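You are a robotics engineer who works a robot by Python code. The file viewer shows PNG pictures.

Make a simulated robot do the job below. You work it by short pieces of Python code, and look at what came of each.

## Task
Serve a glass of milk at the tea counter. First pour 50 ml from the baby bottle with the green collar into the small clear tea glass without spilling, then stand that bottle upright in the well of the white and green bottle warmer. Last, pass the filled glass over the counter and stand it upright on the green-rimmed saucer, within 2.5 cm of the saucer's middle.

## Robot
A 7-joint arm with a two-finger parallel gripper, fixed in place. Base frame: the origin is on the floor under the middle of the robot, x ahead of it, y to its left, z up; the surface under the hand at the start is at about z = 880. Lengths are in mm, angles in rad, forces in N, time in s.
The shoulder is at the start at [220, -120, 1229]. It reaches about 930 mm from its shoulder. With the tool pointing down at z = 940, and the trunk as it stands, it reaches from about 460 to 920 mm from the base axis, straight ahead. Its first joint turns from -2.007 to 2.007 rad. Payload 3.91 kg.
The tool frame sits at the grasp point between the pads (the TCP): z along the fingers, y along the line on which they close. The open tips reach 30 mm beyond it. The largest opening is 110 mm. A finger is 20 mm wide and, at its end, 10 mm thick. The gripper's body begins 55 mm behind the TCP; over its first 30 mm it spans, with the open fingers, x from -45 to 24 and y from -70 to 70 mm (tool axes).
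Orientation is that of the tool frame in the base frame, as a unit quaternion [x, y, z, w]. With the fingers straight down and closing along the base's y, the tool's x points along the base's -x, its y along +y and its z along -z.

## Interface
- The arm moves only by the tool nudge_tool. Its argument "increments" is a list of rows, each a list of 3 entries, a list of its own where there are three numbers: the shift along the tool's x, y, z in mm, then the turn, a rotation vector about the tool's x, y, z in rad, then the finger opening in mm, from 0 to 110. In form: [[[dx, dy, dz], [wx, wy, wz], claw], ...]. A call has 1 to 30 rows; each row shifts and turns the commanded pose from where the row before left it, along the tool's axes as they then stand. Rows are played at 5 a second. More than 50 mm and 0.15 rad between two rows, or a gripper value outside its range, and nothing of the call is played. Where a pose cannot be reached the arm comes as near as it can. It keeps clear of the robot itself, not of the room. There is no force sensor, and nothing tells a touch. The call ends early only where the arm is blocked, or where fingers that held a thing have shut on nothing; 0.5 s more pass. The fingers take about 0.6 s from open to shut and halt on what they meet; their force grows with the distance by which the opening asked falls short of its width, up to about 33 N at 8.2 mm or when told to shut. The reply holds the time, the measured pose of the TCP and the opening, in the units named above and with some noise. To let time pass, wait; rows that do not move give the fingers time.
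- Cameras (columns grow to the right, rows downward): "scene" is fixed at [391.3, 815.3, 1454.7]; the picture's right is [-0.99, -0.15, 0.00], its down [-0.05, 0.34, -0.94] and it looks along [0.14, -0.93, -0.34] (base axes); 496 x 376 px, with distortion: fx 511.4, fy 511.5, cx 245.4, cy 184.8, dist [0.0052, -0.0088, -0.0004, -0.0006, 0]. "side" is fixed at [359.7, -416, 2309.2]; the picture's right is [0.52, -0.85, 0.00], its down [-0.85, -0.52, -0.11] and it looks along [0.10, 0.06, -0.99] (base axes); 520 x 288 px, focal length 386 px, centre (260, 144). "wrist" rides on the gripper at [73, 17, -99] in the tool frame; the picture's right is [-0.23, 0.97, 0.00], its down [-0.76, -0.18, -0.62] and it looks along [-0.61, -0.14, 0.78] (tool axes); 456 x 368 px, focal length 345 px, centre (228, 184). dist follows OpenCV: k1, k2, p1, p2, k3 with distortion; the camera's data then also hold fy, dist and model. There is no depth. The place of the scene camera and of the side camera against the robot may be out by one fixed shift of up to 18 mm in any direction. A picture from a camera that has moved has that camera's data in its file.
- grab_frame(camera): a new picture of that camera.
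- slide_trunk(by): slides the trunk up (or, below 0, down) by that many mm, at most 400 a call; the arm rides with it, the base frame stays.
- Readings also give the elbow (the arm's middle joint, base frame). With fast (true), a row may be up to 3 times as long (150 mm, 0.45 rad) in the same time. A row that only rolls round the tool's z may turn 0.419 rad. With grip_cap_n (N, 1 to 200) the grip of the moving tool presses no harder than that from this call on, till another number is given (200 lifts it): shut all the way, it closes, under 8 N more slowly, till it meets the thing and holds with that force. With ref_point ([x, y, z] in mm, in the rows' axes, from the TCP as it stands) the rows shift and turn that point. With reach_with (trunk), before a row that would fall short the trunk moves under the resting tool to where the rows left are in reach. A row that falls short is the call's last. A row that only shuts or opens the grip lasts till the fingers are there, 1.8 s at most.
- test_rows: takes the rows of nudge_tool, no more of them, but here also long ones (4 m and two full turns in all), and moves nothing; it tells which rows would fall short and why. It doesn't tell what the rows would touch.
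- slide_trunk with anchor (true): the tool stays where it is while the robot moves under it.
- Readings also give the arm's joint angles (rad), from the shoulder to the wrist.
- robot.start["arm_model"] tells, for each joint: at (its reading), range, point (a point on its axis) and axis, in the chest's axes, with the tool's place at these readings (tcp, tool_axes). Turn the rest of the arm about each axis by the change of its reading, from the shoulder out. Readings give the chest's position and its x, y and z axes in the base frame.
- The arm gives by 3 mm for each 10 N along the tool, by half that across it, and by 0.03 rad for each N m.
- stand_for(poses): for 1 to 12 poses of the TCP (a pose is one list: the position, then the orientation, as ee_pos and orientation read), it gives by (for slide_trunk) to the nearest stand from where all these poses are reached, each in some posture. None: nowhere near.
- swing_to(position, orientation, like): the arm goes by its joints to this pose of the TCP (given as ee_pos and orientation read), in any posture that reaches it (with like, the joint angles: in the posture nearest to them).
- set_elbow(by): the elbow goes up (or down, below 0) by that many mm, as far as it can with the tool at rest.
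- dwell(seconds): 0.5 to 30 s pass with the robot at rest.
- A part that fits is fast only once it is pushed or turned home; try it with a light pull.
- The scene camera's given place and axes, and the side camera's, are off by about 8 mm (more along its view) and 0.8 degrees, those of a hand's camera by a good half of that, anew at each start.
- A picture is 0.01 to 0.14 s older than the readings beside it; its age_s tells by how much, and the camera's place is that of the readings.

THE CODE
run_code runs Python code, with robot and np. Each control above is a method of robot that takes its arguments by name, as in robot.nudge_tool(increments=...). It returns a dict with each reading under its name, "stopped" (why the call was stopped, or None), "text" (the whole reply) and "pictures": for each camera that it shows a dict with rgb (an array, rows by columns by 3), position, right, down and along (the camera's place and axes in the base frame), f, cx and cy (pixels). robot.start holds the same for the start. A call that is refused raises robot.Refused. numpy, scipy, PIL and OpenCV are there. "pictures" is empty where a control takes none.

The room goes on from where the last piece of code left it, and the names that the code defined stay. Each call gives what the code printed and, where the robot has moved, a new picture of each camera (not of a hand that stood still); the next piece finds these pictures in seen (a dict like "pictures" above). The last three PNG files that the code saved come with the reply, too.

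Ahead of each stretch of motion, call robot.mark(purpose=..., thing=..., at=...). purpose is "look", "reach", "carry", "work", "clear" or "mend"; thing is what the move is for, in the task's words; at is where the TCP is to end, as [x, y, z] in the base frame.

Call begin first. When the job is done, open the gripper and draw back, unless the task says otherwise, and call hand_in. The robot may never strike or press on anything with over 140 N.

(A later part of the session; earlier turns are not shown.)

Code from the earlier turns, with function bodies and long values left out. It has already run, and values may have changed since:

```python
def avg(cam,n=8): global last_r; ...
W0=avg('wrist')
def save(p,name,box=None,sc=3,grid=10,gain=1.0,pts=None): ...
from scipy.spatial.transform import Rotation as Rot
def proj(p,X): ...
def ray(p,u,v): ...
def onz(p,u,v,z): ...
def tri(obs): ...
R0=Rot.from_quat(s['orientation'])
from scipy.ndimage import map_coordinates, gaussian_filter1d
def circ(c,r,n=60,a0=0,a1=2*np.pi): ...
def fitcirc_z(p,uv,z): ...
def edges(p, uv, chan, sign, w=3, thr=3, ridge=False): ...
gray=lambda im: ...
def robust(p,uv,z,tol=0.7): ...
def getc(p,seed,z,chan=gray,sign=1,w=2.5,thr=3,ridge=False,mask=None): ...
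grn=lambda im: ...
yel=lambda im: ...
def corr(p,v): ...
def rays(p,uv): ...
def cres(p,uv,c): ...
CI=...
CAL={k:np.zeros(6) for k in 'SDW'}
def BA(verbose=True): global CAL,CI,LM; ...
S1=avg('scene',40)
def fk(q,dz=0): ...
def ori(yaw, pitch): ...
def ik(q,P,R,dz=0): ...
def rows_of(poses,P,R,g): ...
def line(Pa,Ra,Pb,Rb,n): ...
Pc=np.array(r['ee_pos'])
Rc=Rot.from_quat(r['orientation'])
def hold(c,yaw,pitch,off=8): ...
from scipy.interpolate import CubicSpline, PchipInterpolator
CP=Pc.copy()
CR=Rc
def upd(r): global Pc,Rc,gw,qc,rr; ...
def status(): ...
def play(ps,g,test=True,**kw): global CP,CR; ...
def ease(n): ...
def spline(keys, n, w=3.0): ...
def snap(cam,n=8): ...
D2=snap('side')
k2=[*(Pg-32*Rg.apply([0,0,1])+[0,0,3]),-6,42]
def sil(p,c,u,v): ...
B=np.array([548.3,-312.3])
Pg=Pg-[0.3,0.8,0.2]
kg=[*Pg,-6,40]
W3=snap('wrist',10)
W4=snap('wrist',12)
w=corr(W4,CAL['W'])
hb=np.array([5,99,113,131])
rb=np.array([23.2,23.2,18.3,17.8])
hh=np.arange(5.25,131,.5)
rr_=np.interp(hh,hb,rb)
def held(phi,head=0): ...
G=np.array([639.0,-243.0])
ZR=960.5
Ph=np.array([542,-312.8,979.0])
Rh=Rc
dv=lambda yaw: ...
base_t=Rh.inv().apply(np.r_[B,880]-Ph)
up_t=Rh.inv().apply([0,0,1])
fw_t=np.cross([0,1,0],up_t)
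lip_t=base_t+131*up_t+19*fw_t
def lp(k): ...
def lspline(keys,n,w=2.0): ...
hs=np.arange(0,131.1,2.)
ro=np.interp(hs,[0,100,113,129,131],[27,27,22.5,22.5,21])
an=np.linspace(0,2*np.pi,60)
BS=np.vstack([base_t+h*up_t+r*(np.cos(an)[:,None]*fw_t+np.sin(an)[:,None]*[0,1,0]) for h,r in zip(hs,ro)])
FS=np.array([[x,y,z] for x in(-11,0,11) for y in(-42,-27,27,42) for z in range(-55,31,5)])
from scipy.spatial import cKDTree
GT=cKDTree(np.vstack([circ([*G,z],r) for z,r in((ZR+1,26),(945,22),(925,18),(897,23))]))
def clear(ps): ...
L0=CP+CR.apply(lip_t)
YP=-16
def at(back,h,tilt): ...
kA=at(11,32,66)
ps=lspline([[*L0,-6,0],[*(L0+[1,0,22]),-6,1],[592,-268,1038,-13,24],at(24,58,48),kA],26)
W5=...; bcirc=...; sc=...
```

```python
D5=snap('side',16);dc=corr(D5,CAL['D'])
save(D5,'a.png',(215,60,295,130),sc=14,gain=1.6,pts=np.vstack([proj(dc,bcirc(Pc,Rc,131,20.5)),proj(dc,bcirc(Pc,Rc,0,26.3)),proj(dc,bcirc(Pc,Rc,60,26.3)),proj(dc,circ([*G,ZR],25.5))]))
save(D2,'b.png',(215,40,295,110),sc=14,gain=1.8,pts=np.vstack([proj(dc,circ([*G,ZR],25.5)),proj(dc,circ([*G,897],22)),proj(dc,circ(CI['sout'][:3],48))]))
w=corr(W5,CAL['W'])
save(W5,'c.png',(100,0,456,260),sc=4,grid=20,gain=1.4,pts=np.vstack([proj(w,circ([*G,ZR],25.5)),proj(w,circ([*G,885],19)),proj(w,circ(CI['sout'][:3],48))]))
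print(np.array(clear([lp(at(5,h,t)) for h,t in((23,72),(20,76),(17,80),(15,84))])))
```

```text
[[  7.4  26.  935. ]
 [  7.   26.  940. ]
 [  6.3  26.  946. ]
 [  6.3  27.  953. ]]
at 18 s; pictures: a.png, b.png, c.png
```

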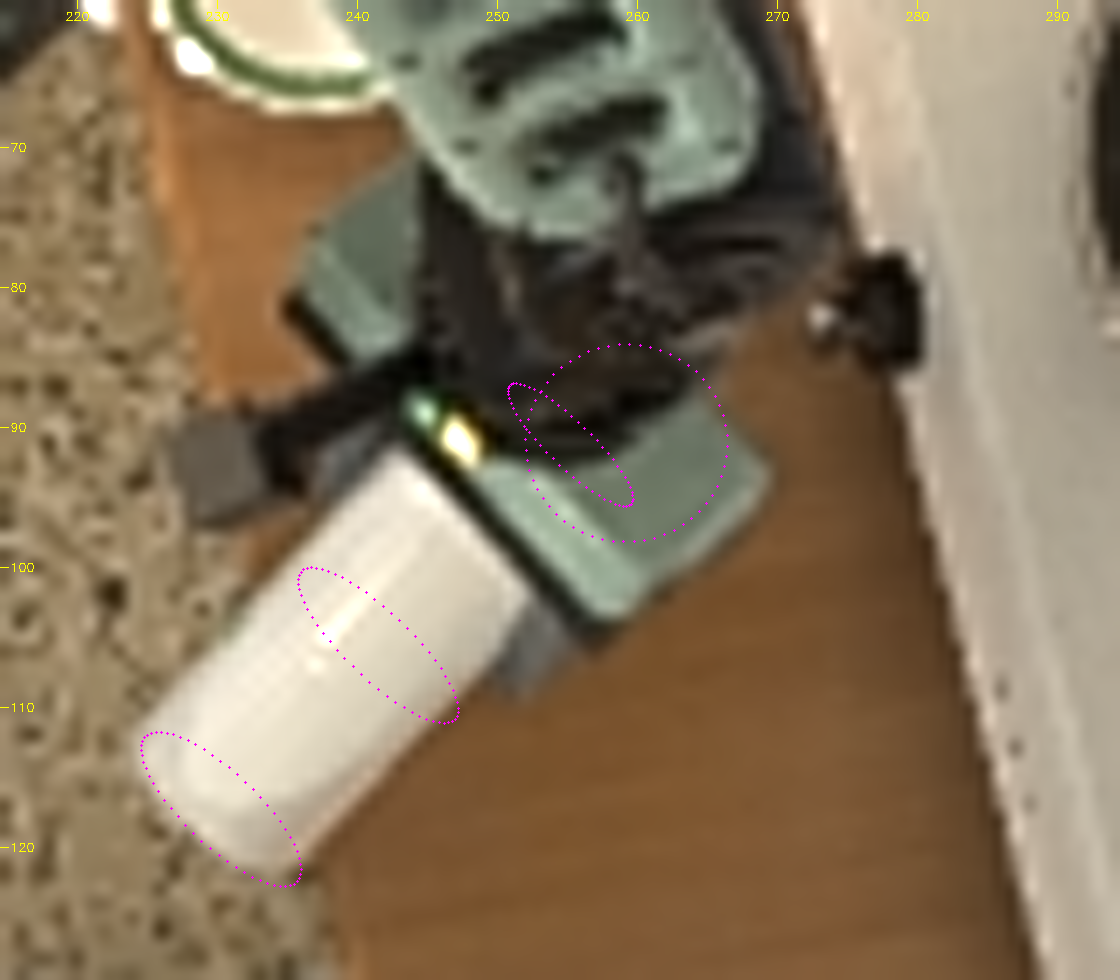

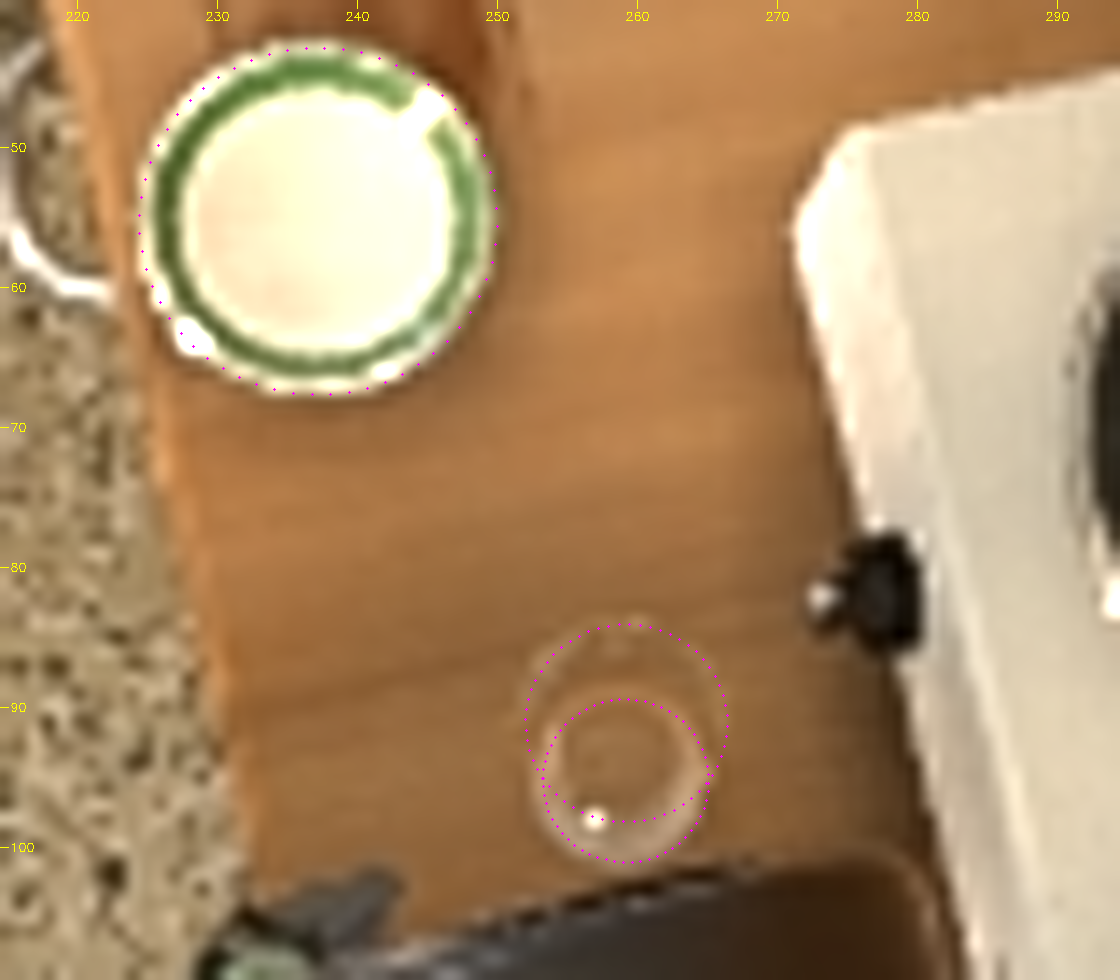

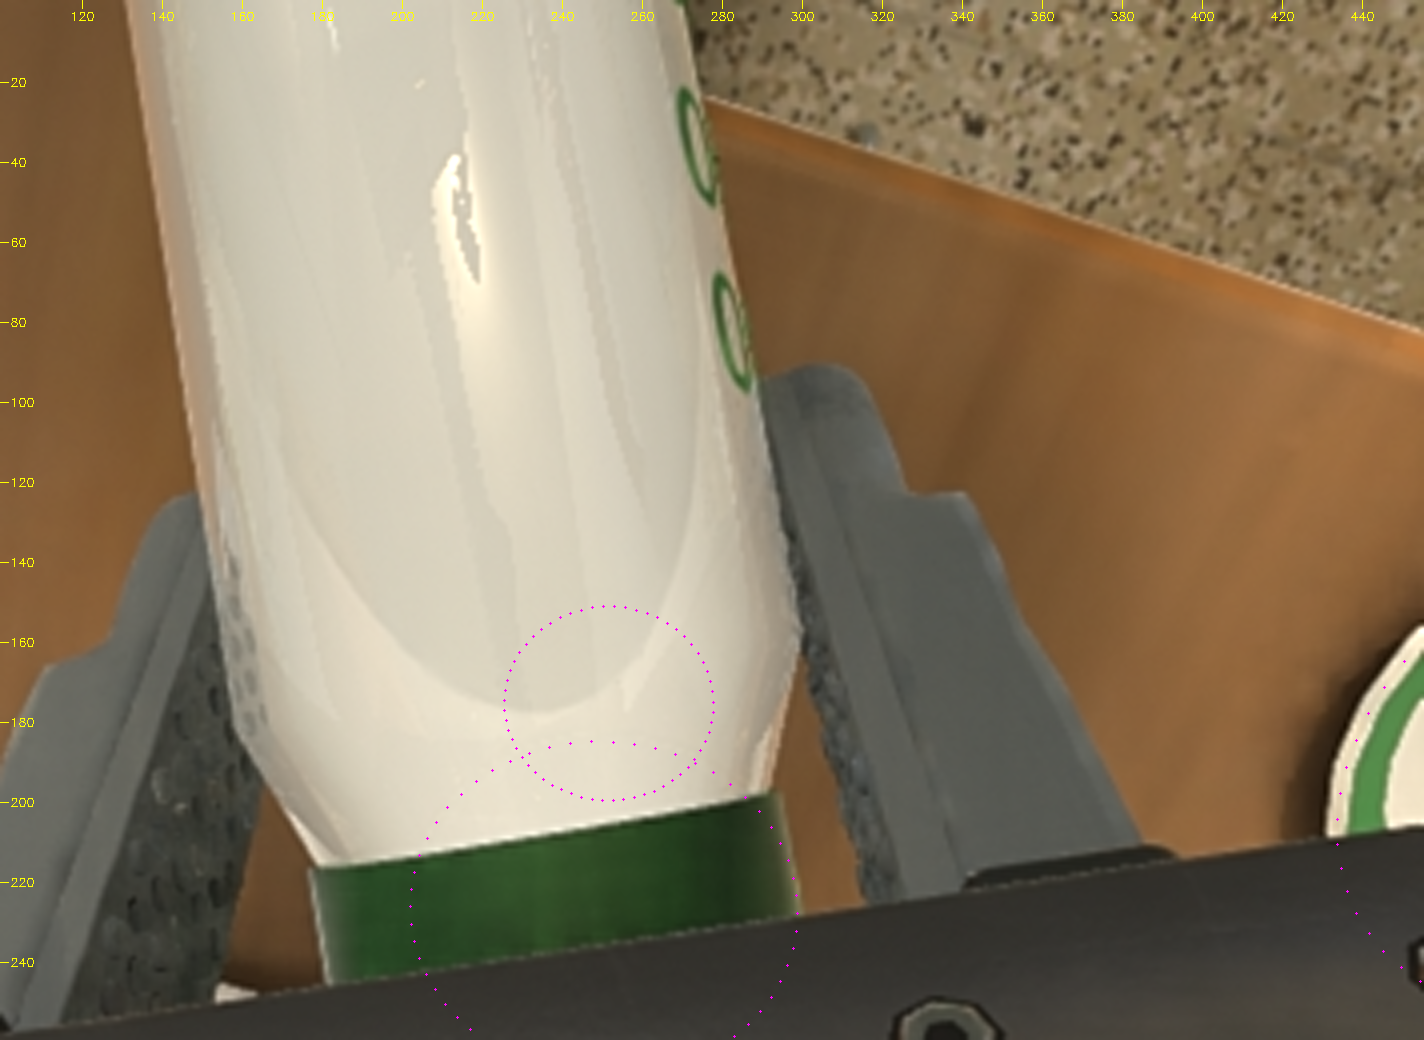

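```python
def pk(t): return lp(at(np.interp(t,[66,73],[11,6]),np.interp(t,[66,72,76,80,84,88],[32,22.5,19,16.5,14.5,14]),t))
robot.mark(purpose='work',thing='pour 50 ml from the baby bottle into the tea glass',at=pk(84)[0].tolist())
ts=[66.6,68,69.7,71.3,72.6,73.5]+list(np.linspace(74.1,81.5,17))
play([pk(t) for t in ts],0); tilt=81.5
fr=[robot.grab_frame(camera='scene')['pictures']['scene']['rgb'] for i in range(12)]
strip=lambda fr:np.vstack([np.hstack([f[210:266,194:228] for f in fr[i:i+6]]) for i in range(0,len(fr),6)])
save(strip(fr),'a.png',sc=7,grid=0,gain=1.4)
S6=snap('scene',8)
gz=np.array([885.5,897,926,960.5]);gr=np.array([16.1,20.1,15.35,22.3])
def gvol(z):
    h=np.linspace(gz[0],z,400); return np.trapezoid(np.pi*np.interp(h,gz,gr)**2,h)/1000 if hasattr(np,'trapezoid') else np.trapz(np.pi*np.interp(h,gz,gr)**2,h)/1000
for z in range(900,950,4):
    c=proj(sc,circ([*G,z],np.interp(z,gz,gr),200)); print(z,round(gvol(z),1),c[:,1].min().round(1),c[:,1].max().round(1))
save(S6,'b.png',(185,200,245,268),sc=15,gain=1.4,grid=5)
```

```text
t 23.0 P [ 598.8 -230.9  996.3] err [-0.3  0.7  0. ] rot err deg [ 0.1  -0.23  0.27] grip 53.4 q [ 0.038  1.297 -0.323  1.62   0.45   0.867 -0.337] chest 1409.4 elbow [598.4, -148.5, 1475.6] stopped None
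900 15.6 247.2 254.8
904 20.3 245.8 253.1
908 24.6 244.4 251.5
912 28.7 243.0 249.8
916 32.5 241.6 248.1
920 35.9 240.3 246.5
924 39.2 238.9 244.8
928 42.2 237.3 243.2
932 45.5 235.7 241.9
936 49.1 234.0 240.4
940 53.1 232.3 239.0
944 57.4 230.6 237.6
948 62.1 229.0 236.2
at 26 s; pictures: scene, wrist, side, a.png, b.png
```

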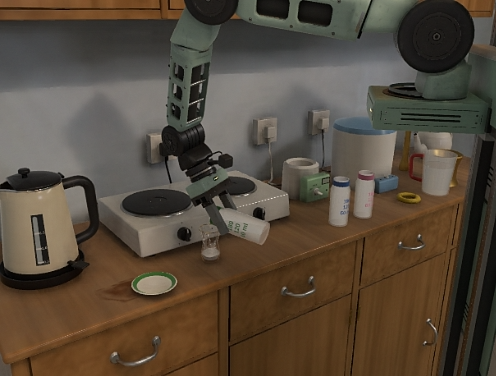

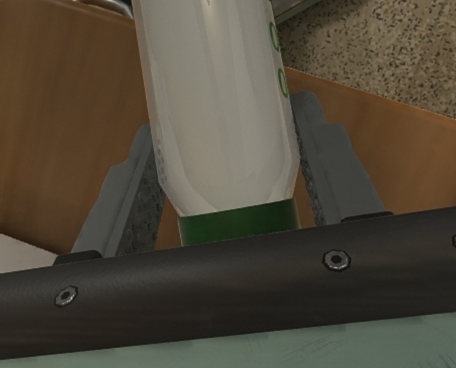

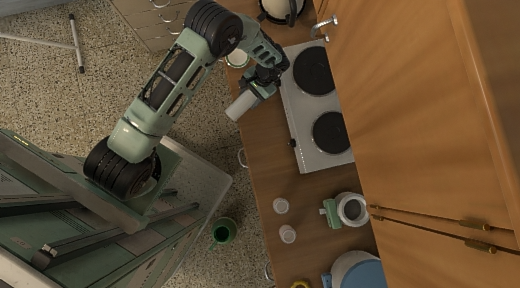

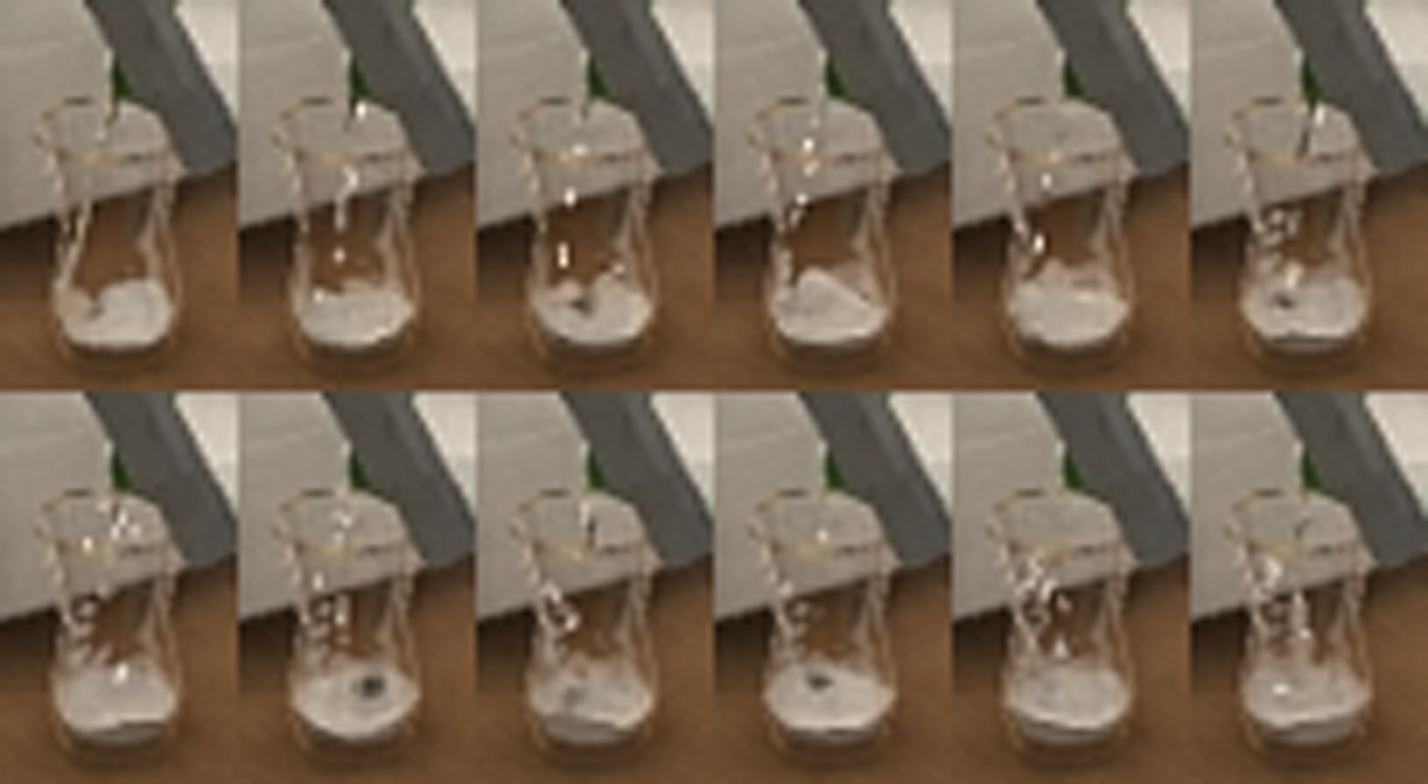

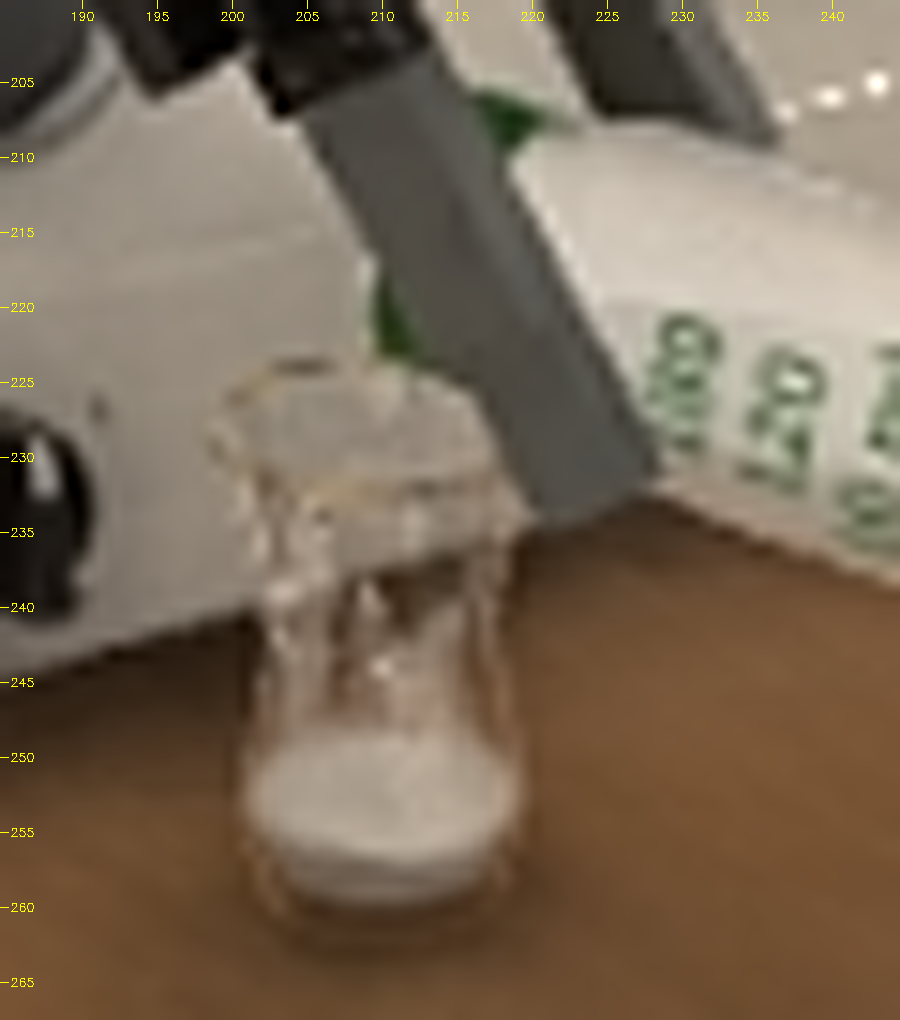

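```python
f0=robot.grab_frame(camera='scene')['pictures']['scene']['rgb']
ts=list(np.linspace(82,85,8))
play([pk(t) for t in ts],0,test=False); tilt=85
fr=[f0]+[robot.grab_frame(camera='scene')['pictures']['scene']['rgb'] for i in range(11)]
save(strip(fr),'a.png',sc=7,grid=0,gain=1.4)
save(np.mean(fr[-4:],0),'b.png',(185,200,245,268),sc=15,gain=1.4,grid=5)
```

```text
t 31.4 P [ 600.8 -230.5 1000.1] err [0.4 1.4 3.1] rot err deg [ 0.26 -0.15  0.22] grip 53.4 q [ 0.038  1.323 -0.332  1.559  0.426  0.962 -0.312] chest 1409.4 elbow [597.8, -148.2, 1471.1] stopped None
at 33 s; pictures: scene, wrist, side, a.png, b.png
```

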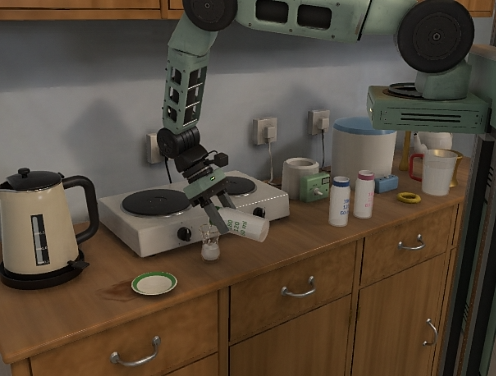

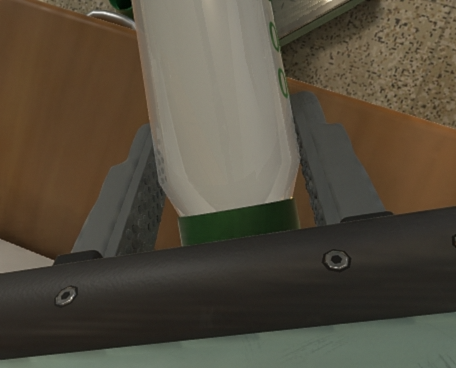

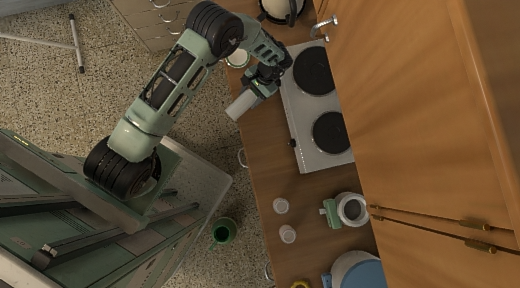

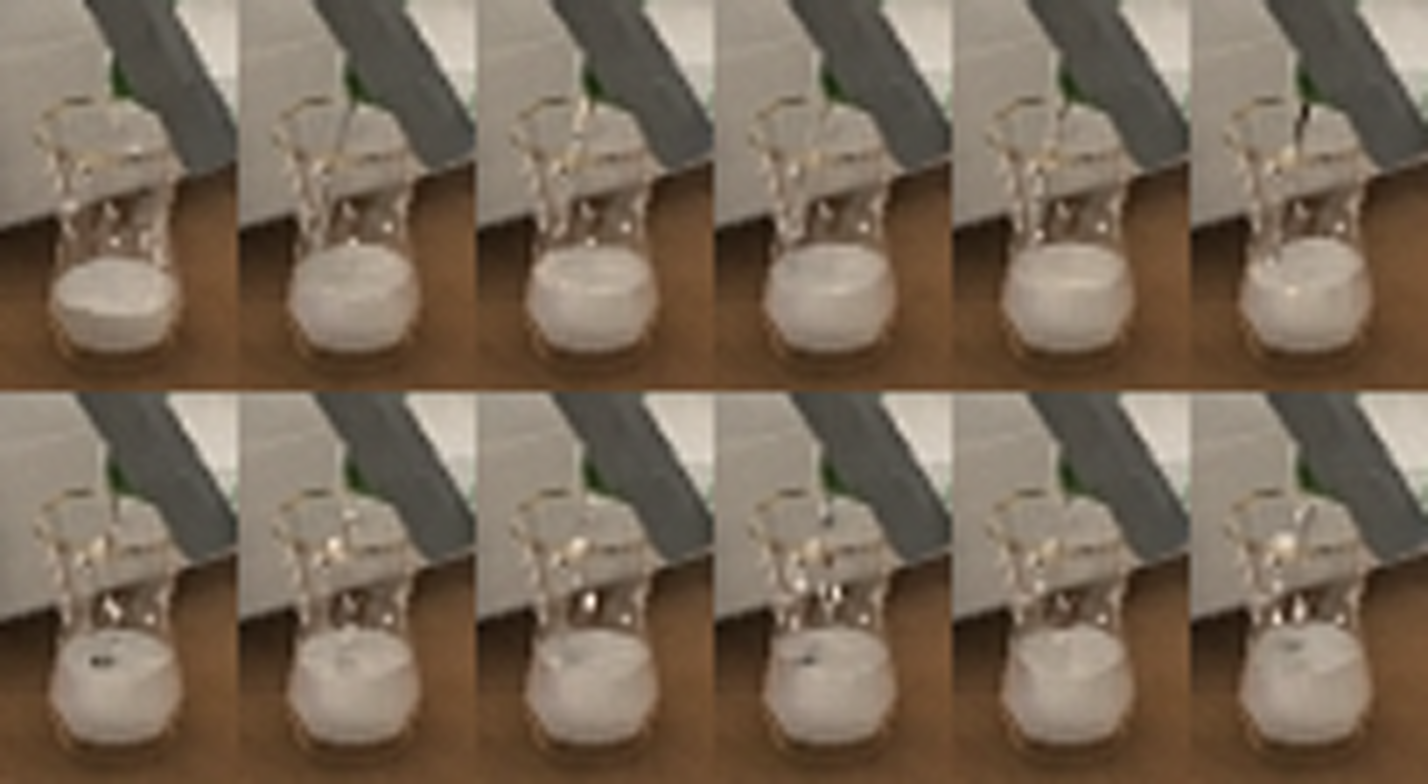

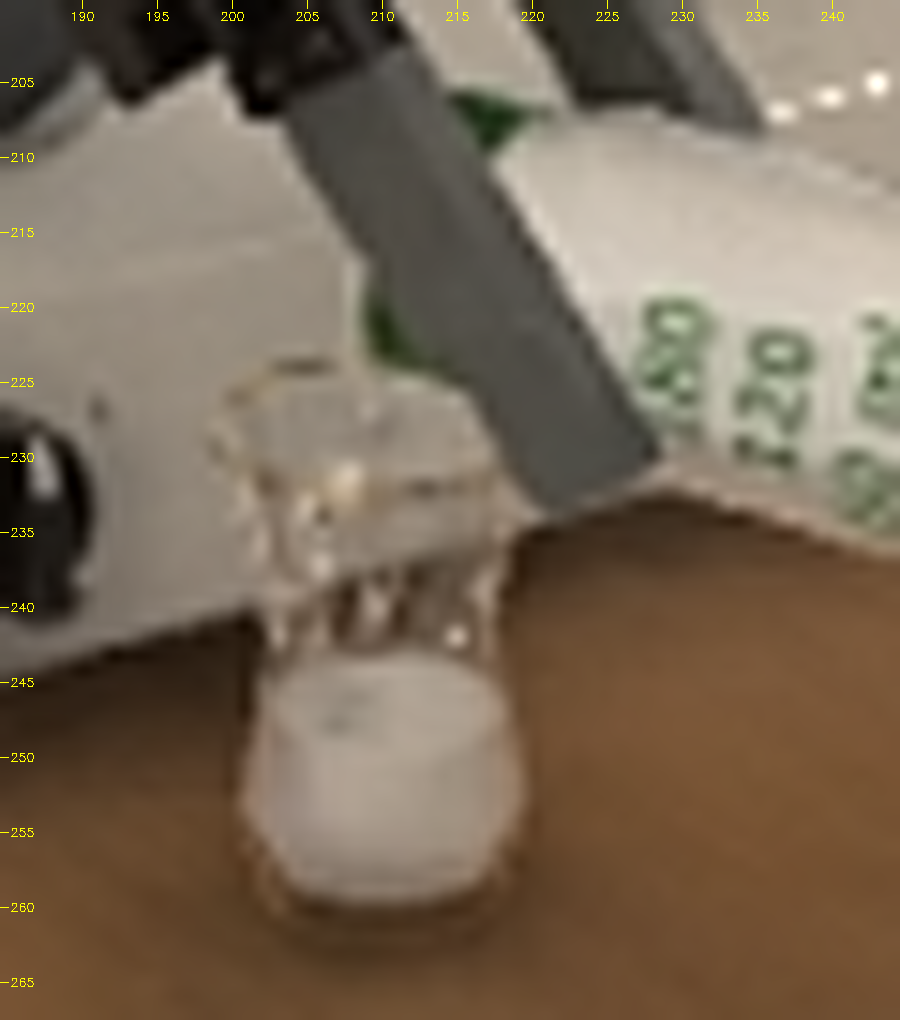

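```python
Wk=seen['wrist']
f0=robot.grab_frame(camera='scene')['pictures']['scene']['rgb']
play([pk(t) for t in (85.5,86,86.5,87)],0,test=False); tilt=87
fr=[f0]+[robot.grab_frame(camera='scene')['pictures']['scene']['rgb'] for i in range(5)]
save(strip(fr),'a.png',sc=7,grid=0,gain=1.4)
save(np.mean(fr[-3:],0),'b.png',(185,200,245,268),sc=15,gain=1.4,grid=5)
save(f0,'c.png',(185,200,245,268),sc=15,gain=1.4,grid=5)
```

```text
t 37.4 P [ 601.6 -232.2 1000.8] err [ 0.5 -0.1  2.8] rot err deg [ 0.16 -0.03 -0.06] grip 53.4 q [ 0.044  1.339 -0.333  1.527  0.414  1.012 -0.305] chest 1409.4 elbow [600.7, -149.8, 1462.6] stopped None
at 38 s; pictures: scene, wrist, side, a.png, b.png, c.png
```

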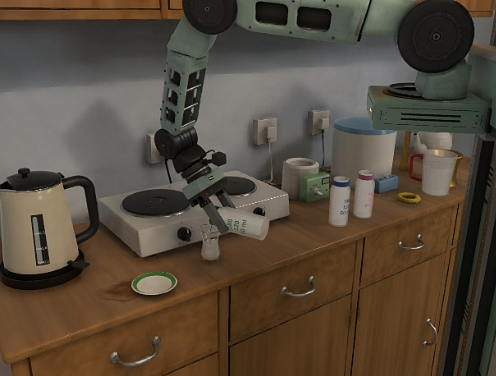

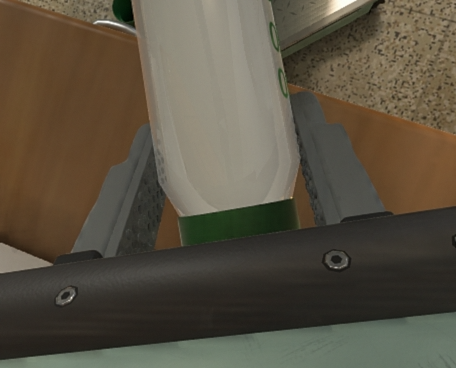

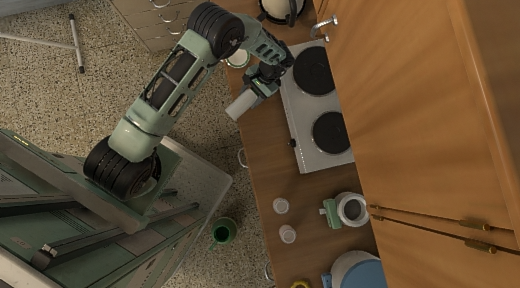

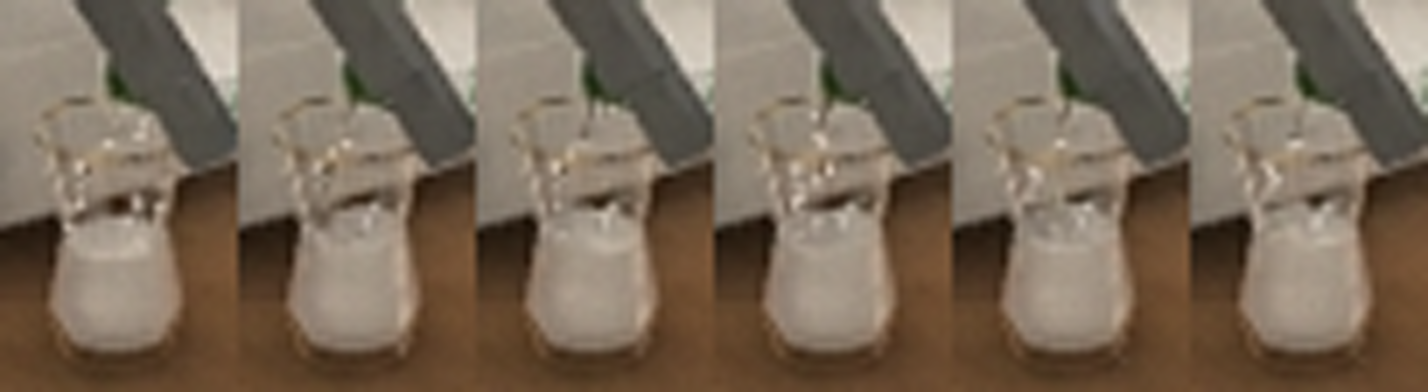

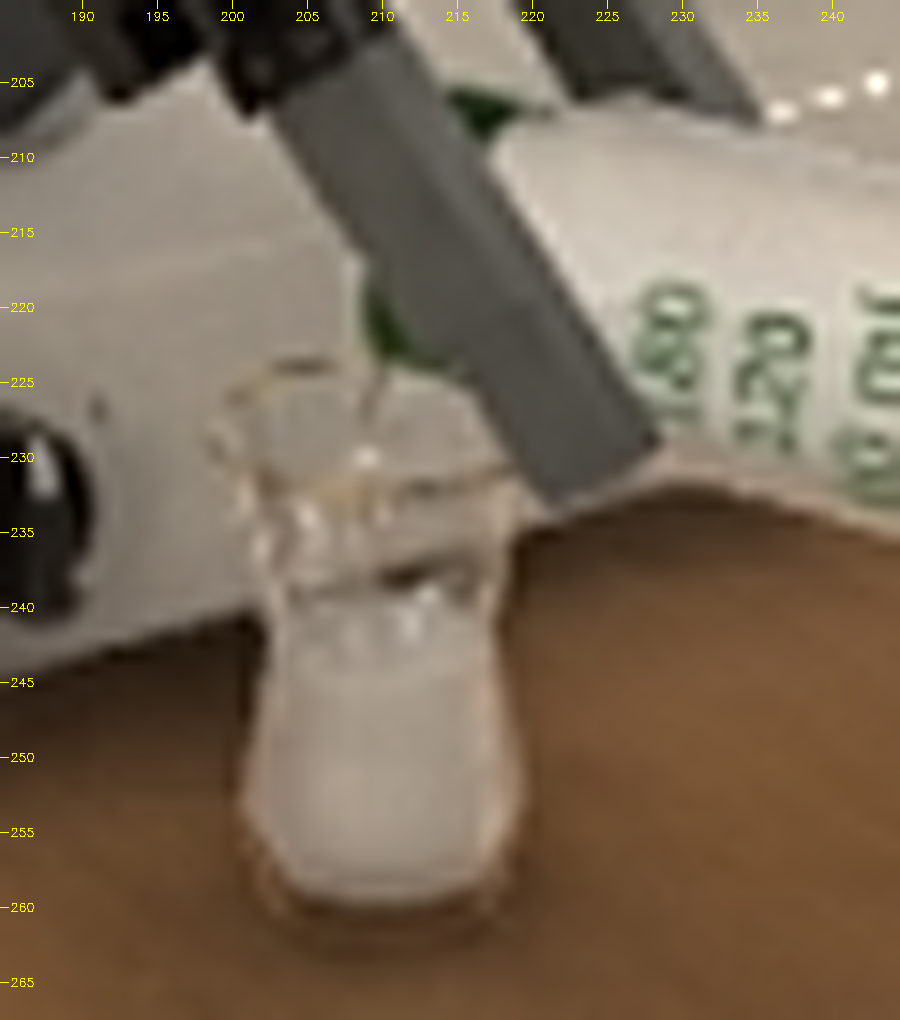

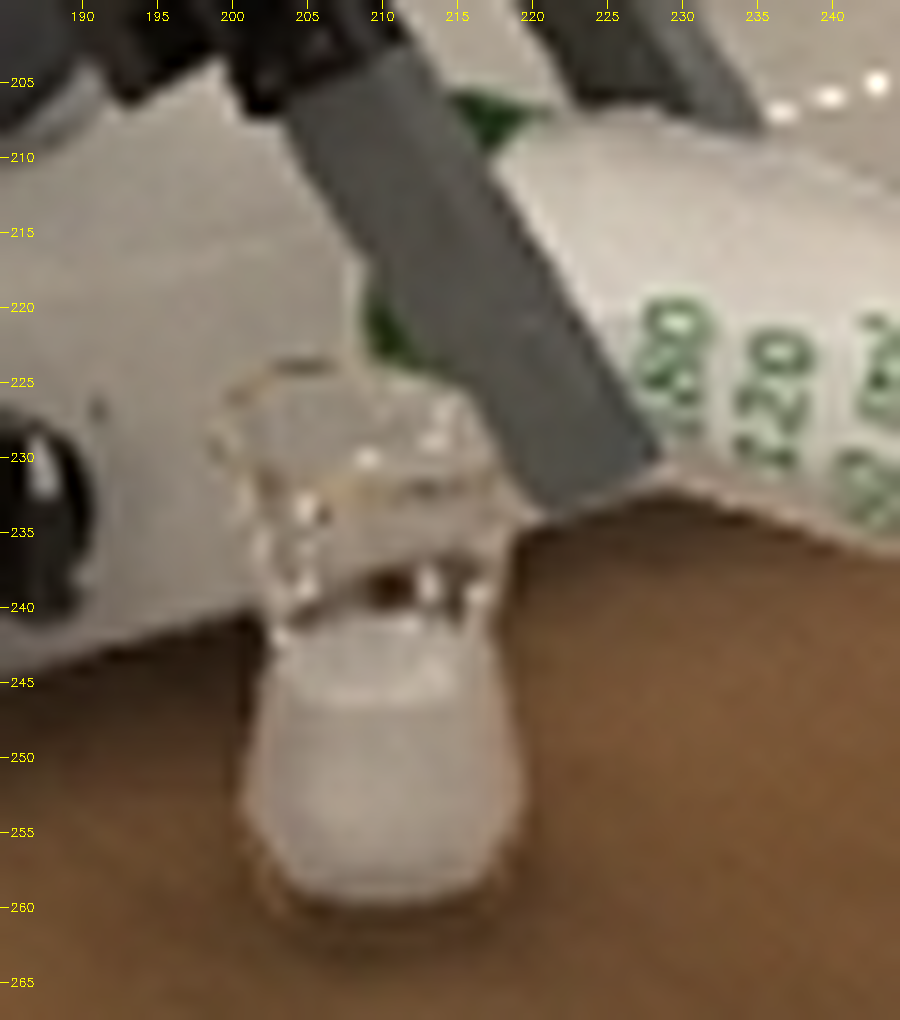

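```python
fr=[robot.grab_frame(camera='scene')['pictures']['scene']['rgb'] for i in range(12)]
play([pk(t) for t in (86,83.5,80,76,72,69,67,66)],0,test=False); tilt=66
S7=snap('scene',10);W7=snap('wrist',8)
save(strip(fr),'a.png',sc=7,grid=0,gain=1.4)
save((S7['rgb']-90)*2.6,'b.png',(185,200,245,268),sc=15,grid=5)
save(np.hstack([(W5['rgb'][:230,120:310]-120)*4,(W7['rgb'][:230,120:310]-120)*4]),'c.png',sc=4,grid=20)
```

```text
t 44.8 P [ 590.1 -228.2 1004.7] err [-0.3  0.9  2.4] rot err deg [-0.07  0.02  0.  ] grip 53.0 q [ 0.094  1.161 -0.223  1.883  0.539  0.449 -0.461] chest 1409.4 elbow [582.8, -162.9, 1528.2] stopped None
at 45 s; pictures: scene, wrist, side, a.png, b.png, c.png
```

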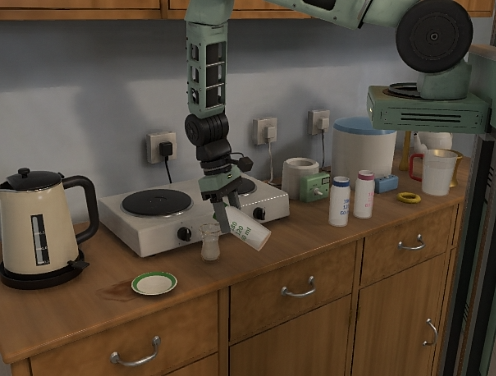

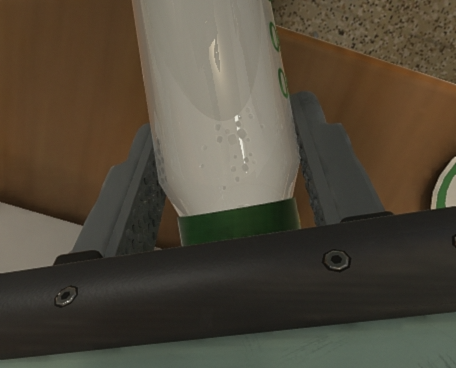

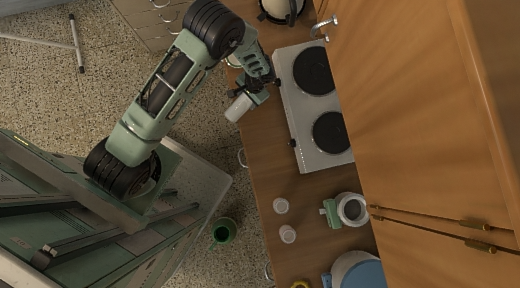

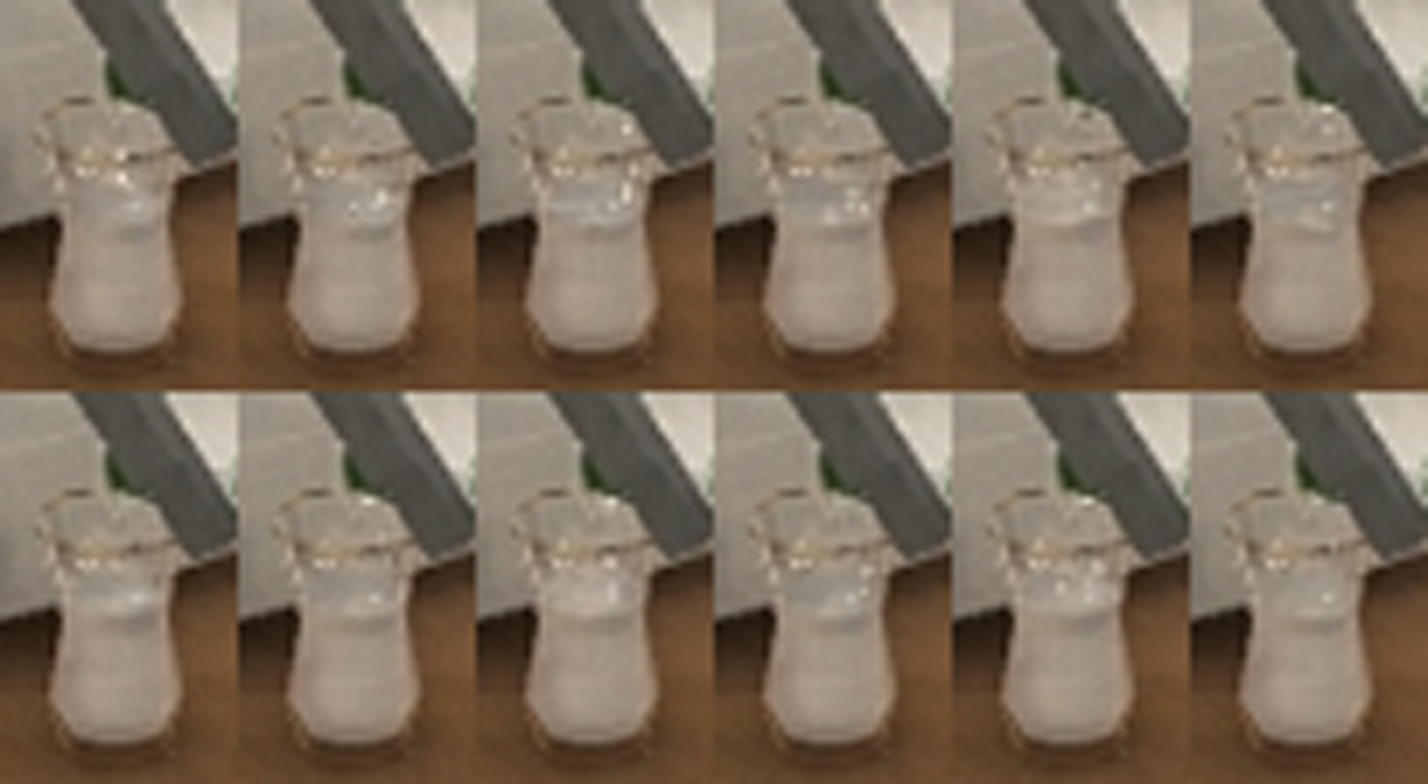

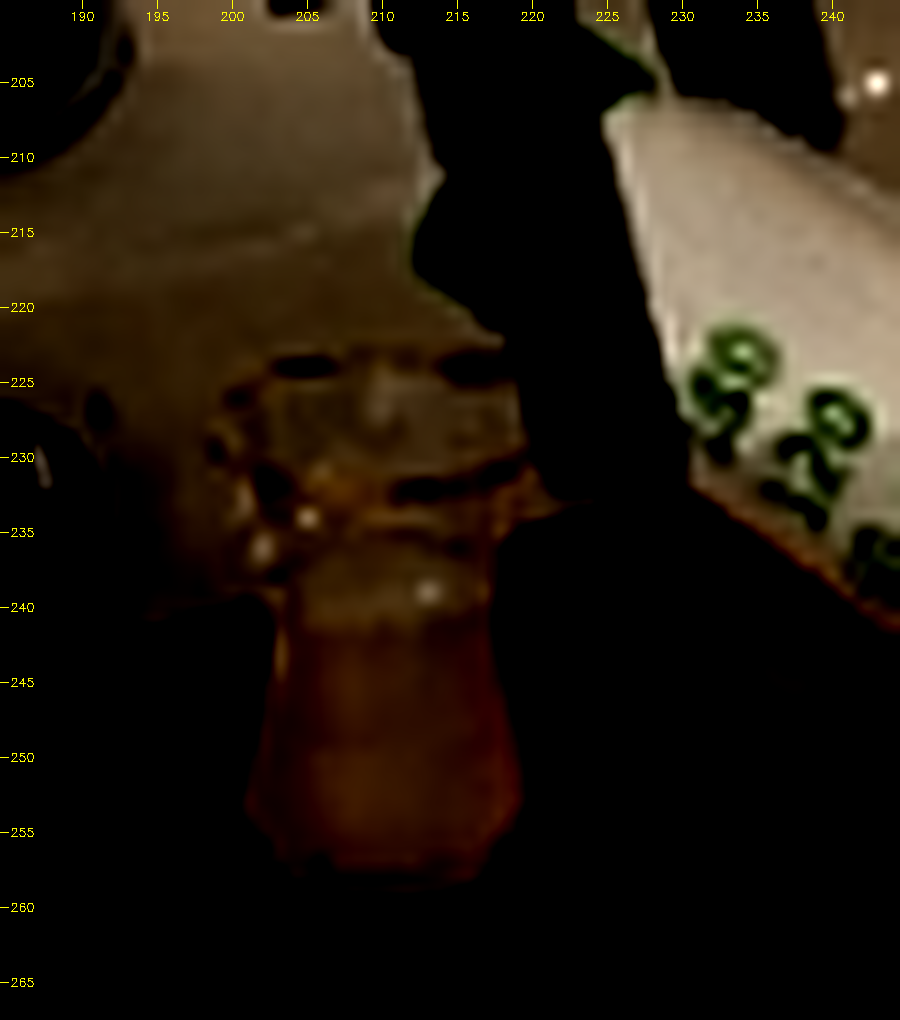

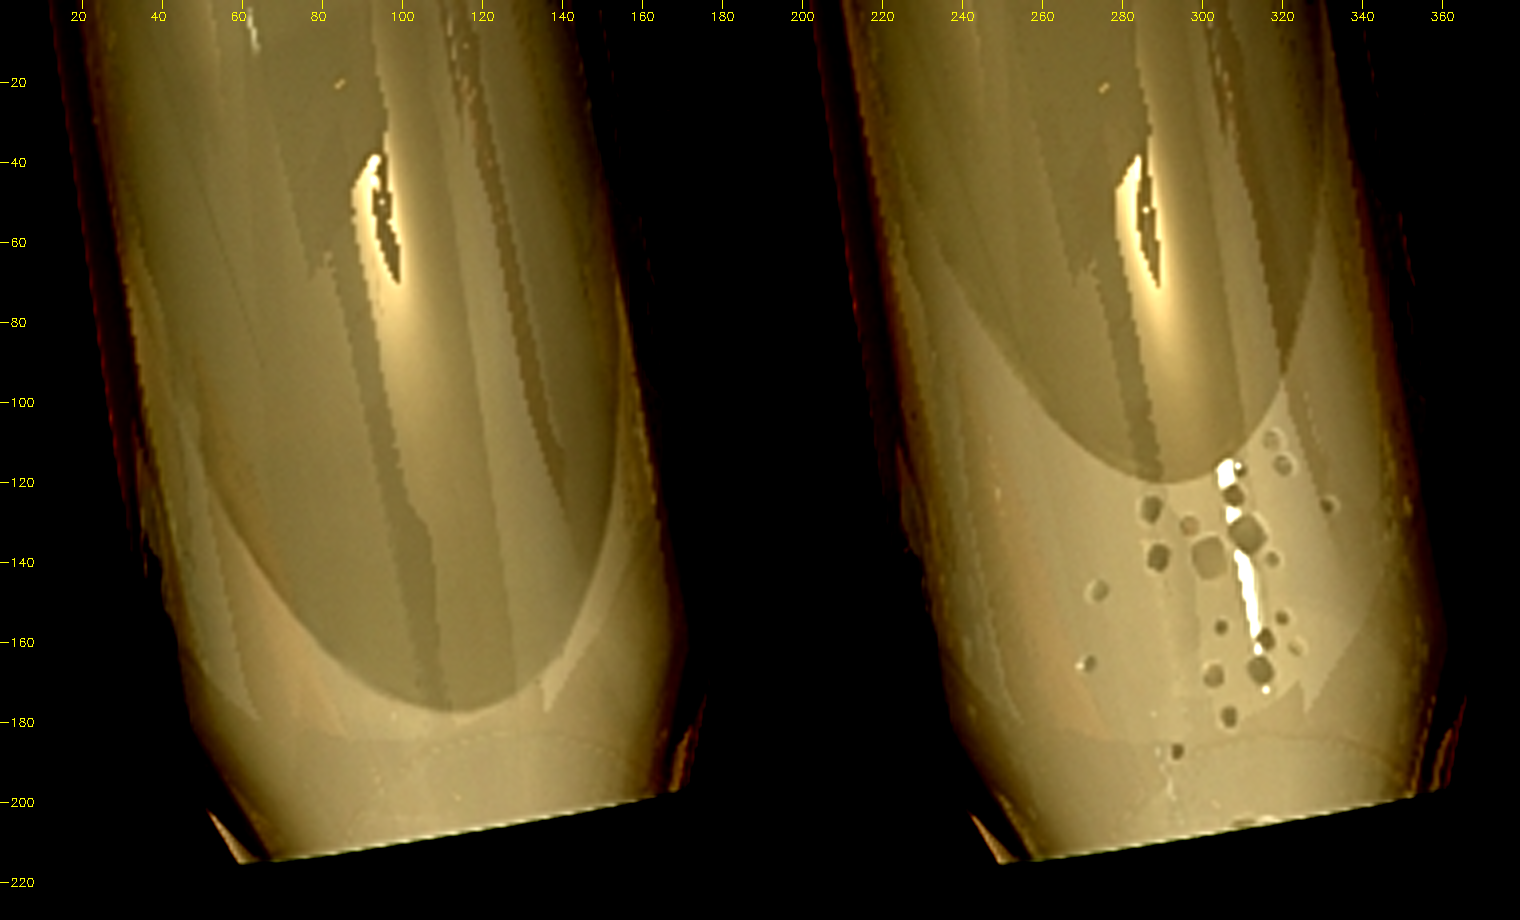

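```python
S7=snap('scene',30);W7=snap('wrist',12)
def tool_cam(p):
    q=corr(p,CAL['W']); M=np.c_[p['right'],p['down'],p['along']]
    M0=R0.inv().apply(np.c_[W0['right'],W0['down'],W0['along']].T).T
    Rt=Rot.from_matrix(M@M0.T); o=dict(q)
    o['position']=Rt.inv().apply(q['position']-p['position'])+[73,17,-99]
    for k in('right','down','along'): o[k]=Rt.inv().apply(q[k])
    return o,Rt
def tipfit(Wp,v0,ri,floor=5):
    o,Rt=tool_cam(Wp); g=Rt.inv().apply([0,0,1]); phi=np.arccos(g@up_t)
    hh_=np.arange(55,104,.1); uv=proj(o,base_t+hh_[:,None]*up_t+ri*fw_t)
    pr=np.mean([map_coordinates(gray(Wp['rgb']),[uv[:,1],uv[:,0]+du],order=3) for du in(-1,0,1,2)],0)
    gd=gaussian_filter1d(pr,4,order=1); gd[np.abs(uv[:,1]-v0)>5]=0; ht=hh_[gd.argmax()]
    h=np.arange(floor+.05,ht,.1); a=np.clip((ri-(ht-h)/np.tan(phi))/ri,-1,1)
    return np.degrees(phi).round(2),ht.round(1),uv[gd.argmax()],((ri**2*(np.arccos(a)-a*np.sqrt(1-a*a))).sum()*.1/1000).round(1)
for ri in(23.2,23.8):
  for fl in(3,5): print(ri,fl,tipfit(W5,177.5,ri,fl),tipfit(W7,120,ri,fl))
print(np.c_[np.arange(232,262),gray(S7['rgb'])[232:262,207:213].mean(1).round(0),gray(S1['rgb'])[232:262,207:213].mean(1).round(0)].T)
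w=corr(W4,CAL['W'])
print('outer L',[sil(w,G,*q) for q in[(316,5),(315.2,24),(322,44),(331.5,69),(330.3,120)]])
print('inner L',[sil(w,G,*q) for q in[(323,11),(319.7,26),(336.5,71),(334.8,120)]])
print('outer R',[sil(w,G,*q) for q in[(396.7,8),(396.8,30),(397,53),(421,105)]])
print('inner R',[sil(w,G,*q) for q in[(391.5,10),(391.5,30),(392,56),(415.5,105)]])
save(S7,'a.png',(185,200,245,268),sc=15,grid=5,gain=1.5,pts=proj(sc,circ([*G,937],17.6)))
```

```text
23.2 3 (np.float64(65.58), np.float64(101.4), array([236.505, 177.534]), np.float64(80.0)) (np.float64(65.51), np.float64(75.2), array([226.739, 119.525]), np.float64(41.0))
23.2 5 (np.float64(65.58), np.float64(101.4), array([236.505, 177.534]), np.float64(76.7)) (np.float64(65.51), np.float64(75.2), array([226.739, 119.525]), np.float64(38.4))
23.8 3 (np.float64(65.58), np.float64(101.4), array([236.673, 177.581]), np.float64(81.9)) (np.float64(65.51), np.float64(75.1), array([226.908, 119.576]), np.float64(41.6))
23.8 5 (np.float64(65.58), np.float64(101.4), array([236.673, 177.581]), np.float64(78.5)) (np.float64(65.51), np.float64(75.1), array([226.908, 119.576]), np.float64(39.0))
[[232. 233. 234. 235. 236. 237. 238. 239. 240. 241. 242. 243. 244. 245. 246. 247. 248. 249. 250. 251. 252. 253. 254. 255. 256. 257. 258. 259. 260.
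  261.]
 [ 93.  95. 104.  93.  96. 100. 100. 104. 106. 101.  94.  94.  96.  97.  96.  95.  94.  94.  96.  97.  98.  97.  96.  93.  90.  89.  75.  75.  47.
   35.]
 [ 97.  95.  97.  95.  94.  84.  47.  31.  35.  37.  40.  43.  47.  49.  52.  54.  55.  57.  60.  63.  63.  65.  77.  77.  76.  77.  76.  76.  65.
   62.]]
outer L [(-21.36, np.float64(882.5)), (-23.77, np.float64(893.9)), (-21.93, np.float64(907.0)), (-19.09, np.float64(923.4)), (-24.96, np.float64(953.8))]
inner L [(-18.0, np.float64(887.3)), (-21.4, np.float64(895.8)), (-16.49, np.float64(925.4)), (-22.4, np.float64(954.4))]
outer R [(20.93, np.float64(900.7)), (18.98, np.float64(912.6)), (16.98, np.float64(925.2)), (23.73, np.float64(957.3))]
inner R [(18.24, np.float64(900.6)), (16.41, np.float64(911.6)), (14.26, np.float64(926.0)), (21.16, np.float64(956.5))]
at 45 s; pictures: a.png
```

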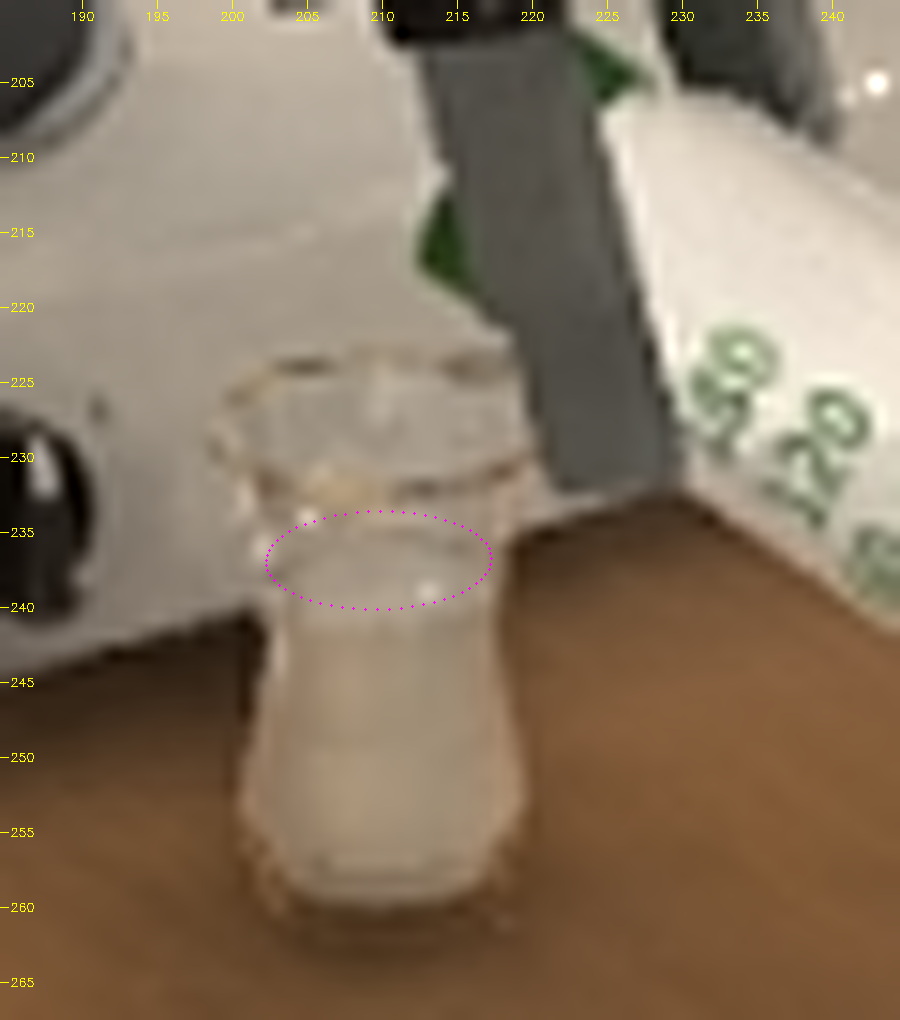

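```python
def outline(o,hc,phi,ri,aa,roll=0):
    f=ri*np.cos(aa);y=ri*np.sin(aa);h=hc+f*np.tan(phi)+roll*y
    return proj(o,base_t+h[:,None]*up_t+f[:,None]*fw_t+y[:,None]*[0,1,0])
def cyl(o,uv,ri):
    out=[]
    for u,v in uv:
        d=ray(o,u,v);p=o['position']-base_t
        d2=np.array([d@fw_t,d[1]]);p2=np.array([p@fw_t,p[1]]);a=d2@d2;b=d2@p2;c=p2@p2-ri**2
        t=(-b+np.sqrt(max(b*b-a*c,0)))/a;X=p+t*d;out.append([X@up_t,X@fw_t,X[1]])
    return np.array(out)
o5,_=tool_cam(W5);o7,_=tool_cam(W7)
bef=np.array([(215,507),(250,562),(300,627),(340,667),(585,625),(605,555),(615,480)])/4-.5+[120,0]
aft=np.array([(960,295),(1000,353),(1050,417),(1100,462),(1165,484),(1250,440),(1283,380),(1305,300)])/4-.5+[120-190,0]
for ri in(23.2,23.7):
    res=[]
    for o,uv in((o5,bef),(o7,aft)):
        X=cyl(o,uv,ri);hc=X[:,0]-X[:,1]*np.tan(np.radians(65.55));print(X[:,2].round(1),hc.round(1))
        k=np.polyfit(X[:,2],hc,1)[1]
        h=np.arange(5.05,125,.1);r_=np.interp(h,hb,rb)*ri/23.2;a=np.clip((h-k)/np.tan(np.radians(65.55))/r_,-1,1)
        res.append((r_**2*(np.arccos(a)-a*np.sqrt(1-a*a))).sum()*.1/1000);print(k,res[-1])
    print('poured',res[0]-res[1])
```

```text
[-20.9 -19.1 -15.7 -12.6  14.4  17.7  20. ] [54.7 53.2 52.  51.5 54.7 55.3 55.5]
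53.98805102057304 82.79913962606942
[-19.6 -17.1 -13.5  -9.2  -2.7   7.5  12.3  16.1] [26.  24.8 24.8 24.9 24.5 24.2 24.1 23.6]
24.43733962107836 38.679350576646435
poured 44.119789049422984
[-21.1 -19.2 -15.9 -12.7  14.4  17.7  20. ] [52.9 51.7 50.7 50.3 53.2 53.5 53.3]
52.351552167929235 83.57740689361992
[-19.7 -17.2 -13.6  -9.3  -2.8   7.5  12.2  16.1] [24.3 23.3 23.4 23.6 23.3 22.9 22.6 21.8]
22.984766788175193 38.8372714889087
poured 44.740135404711225
at 45 s; pictures: none, as the robot has not moved
```

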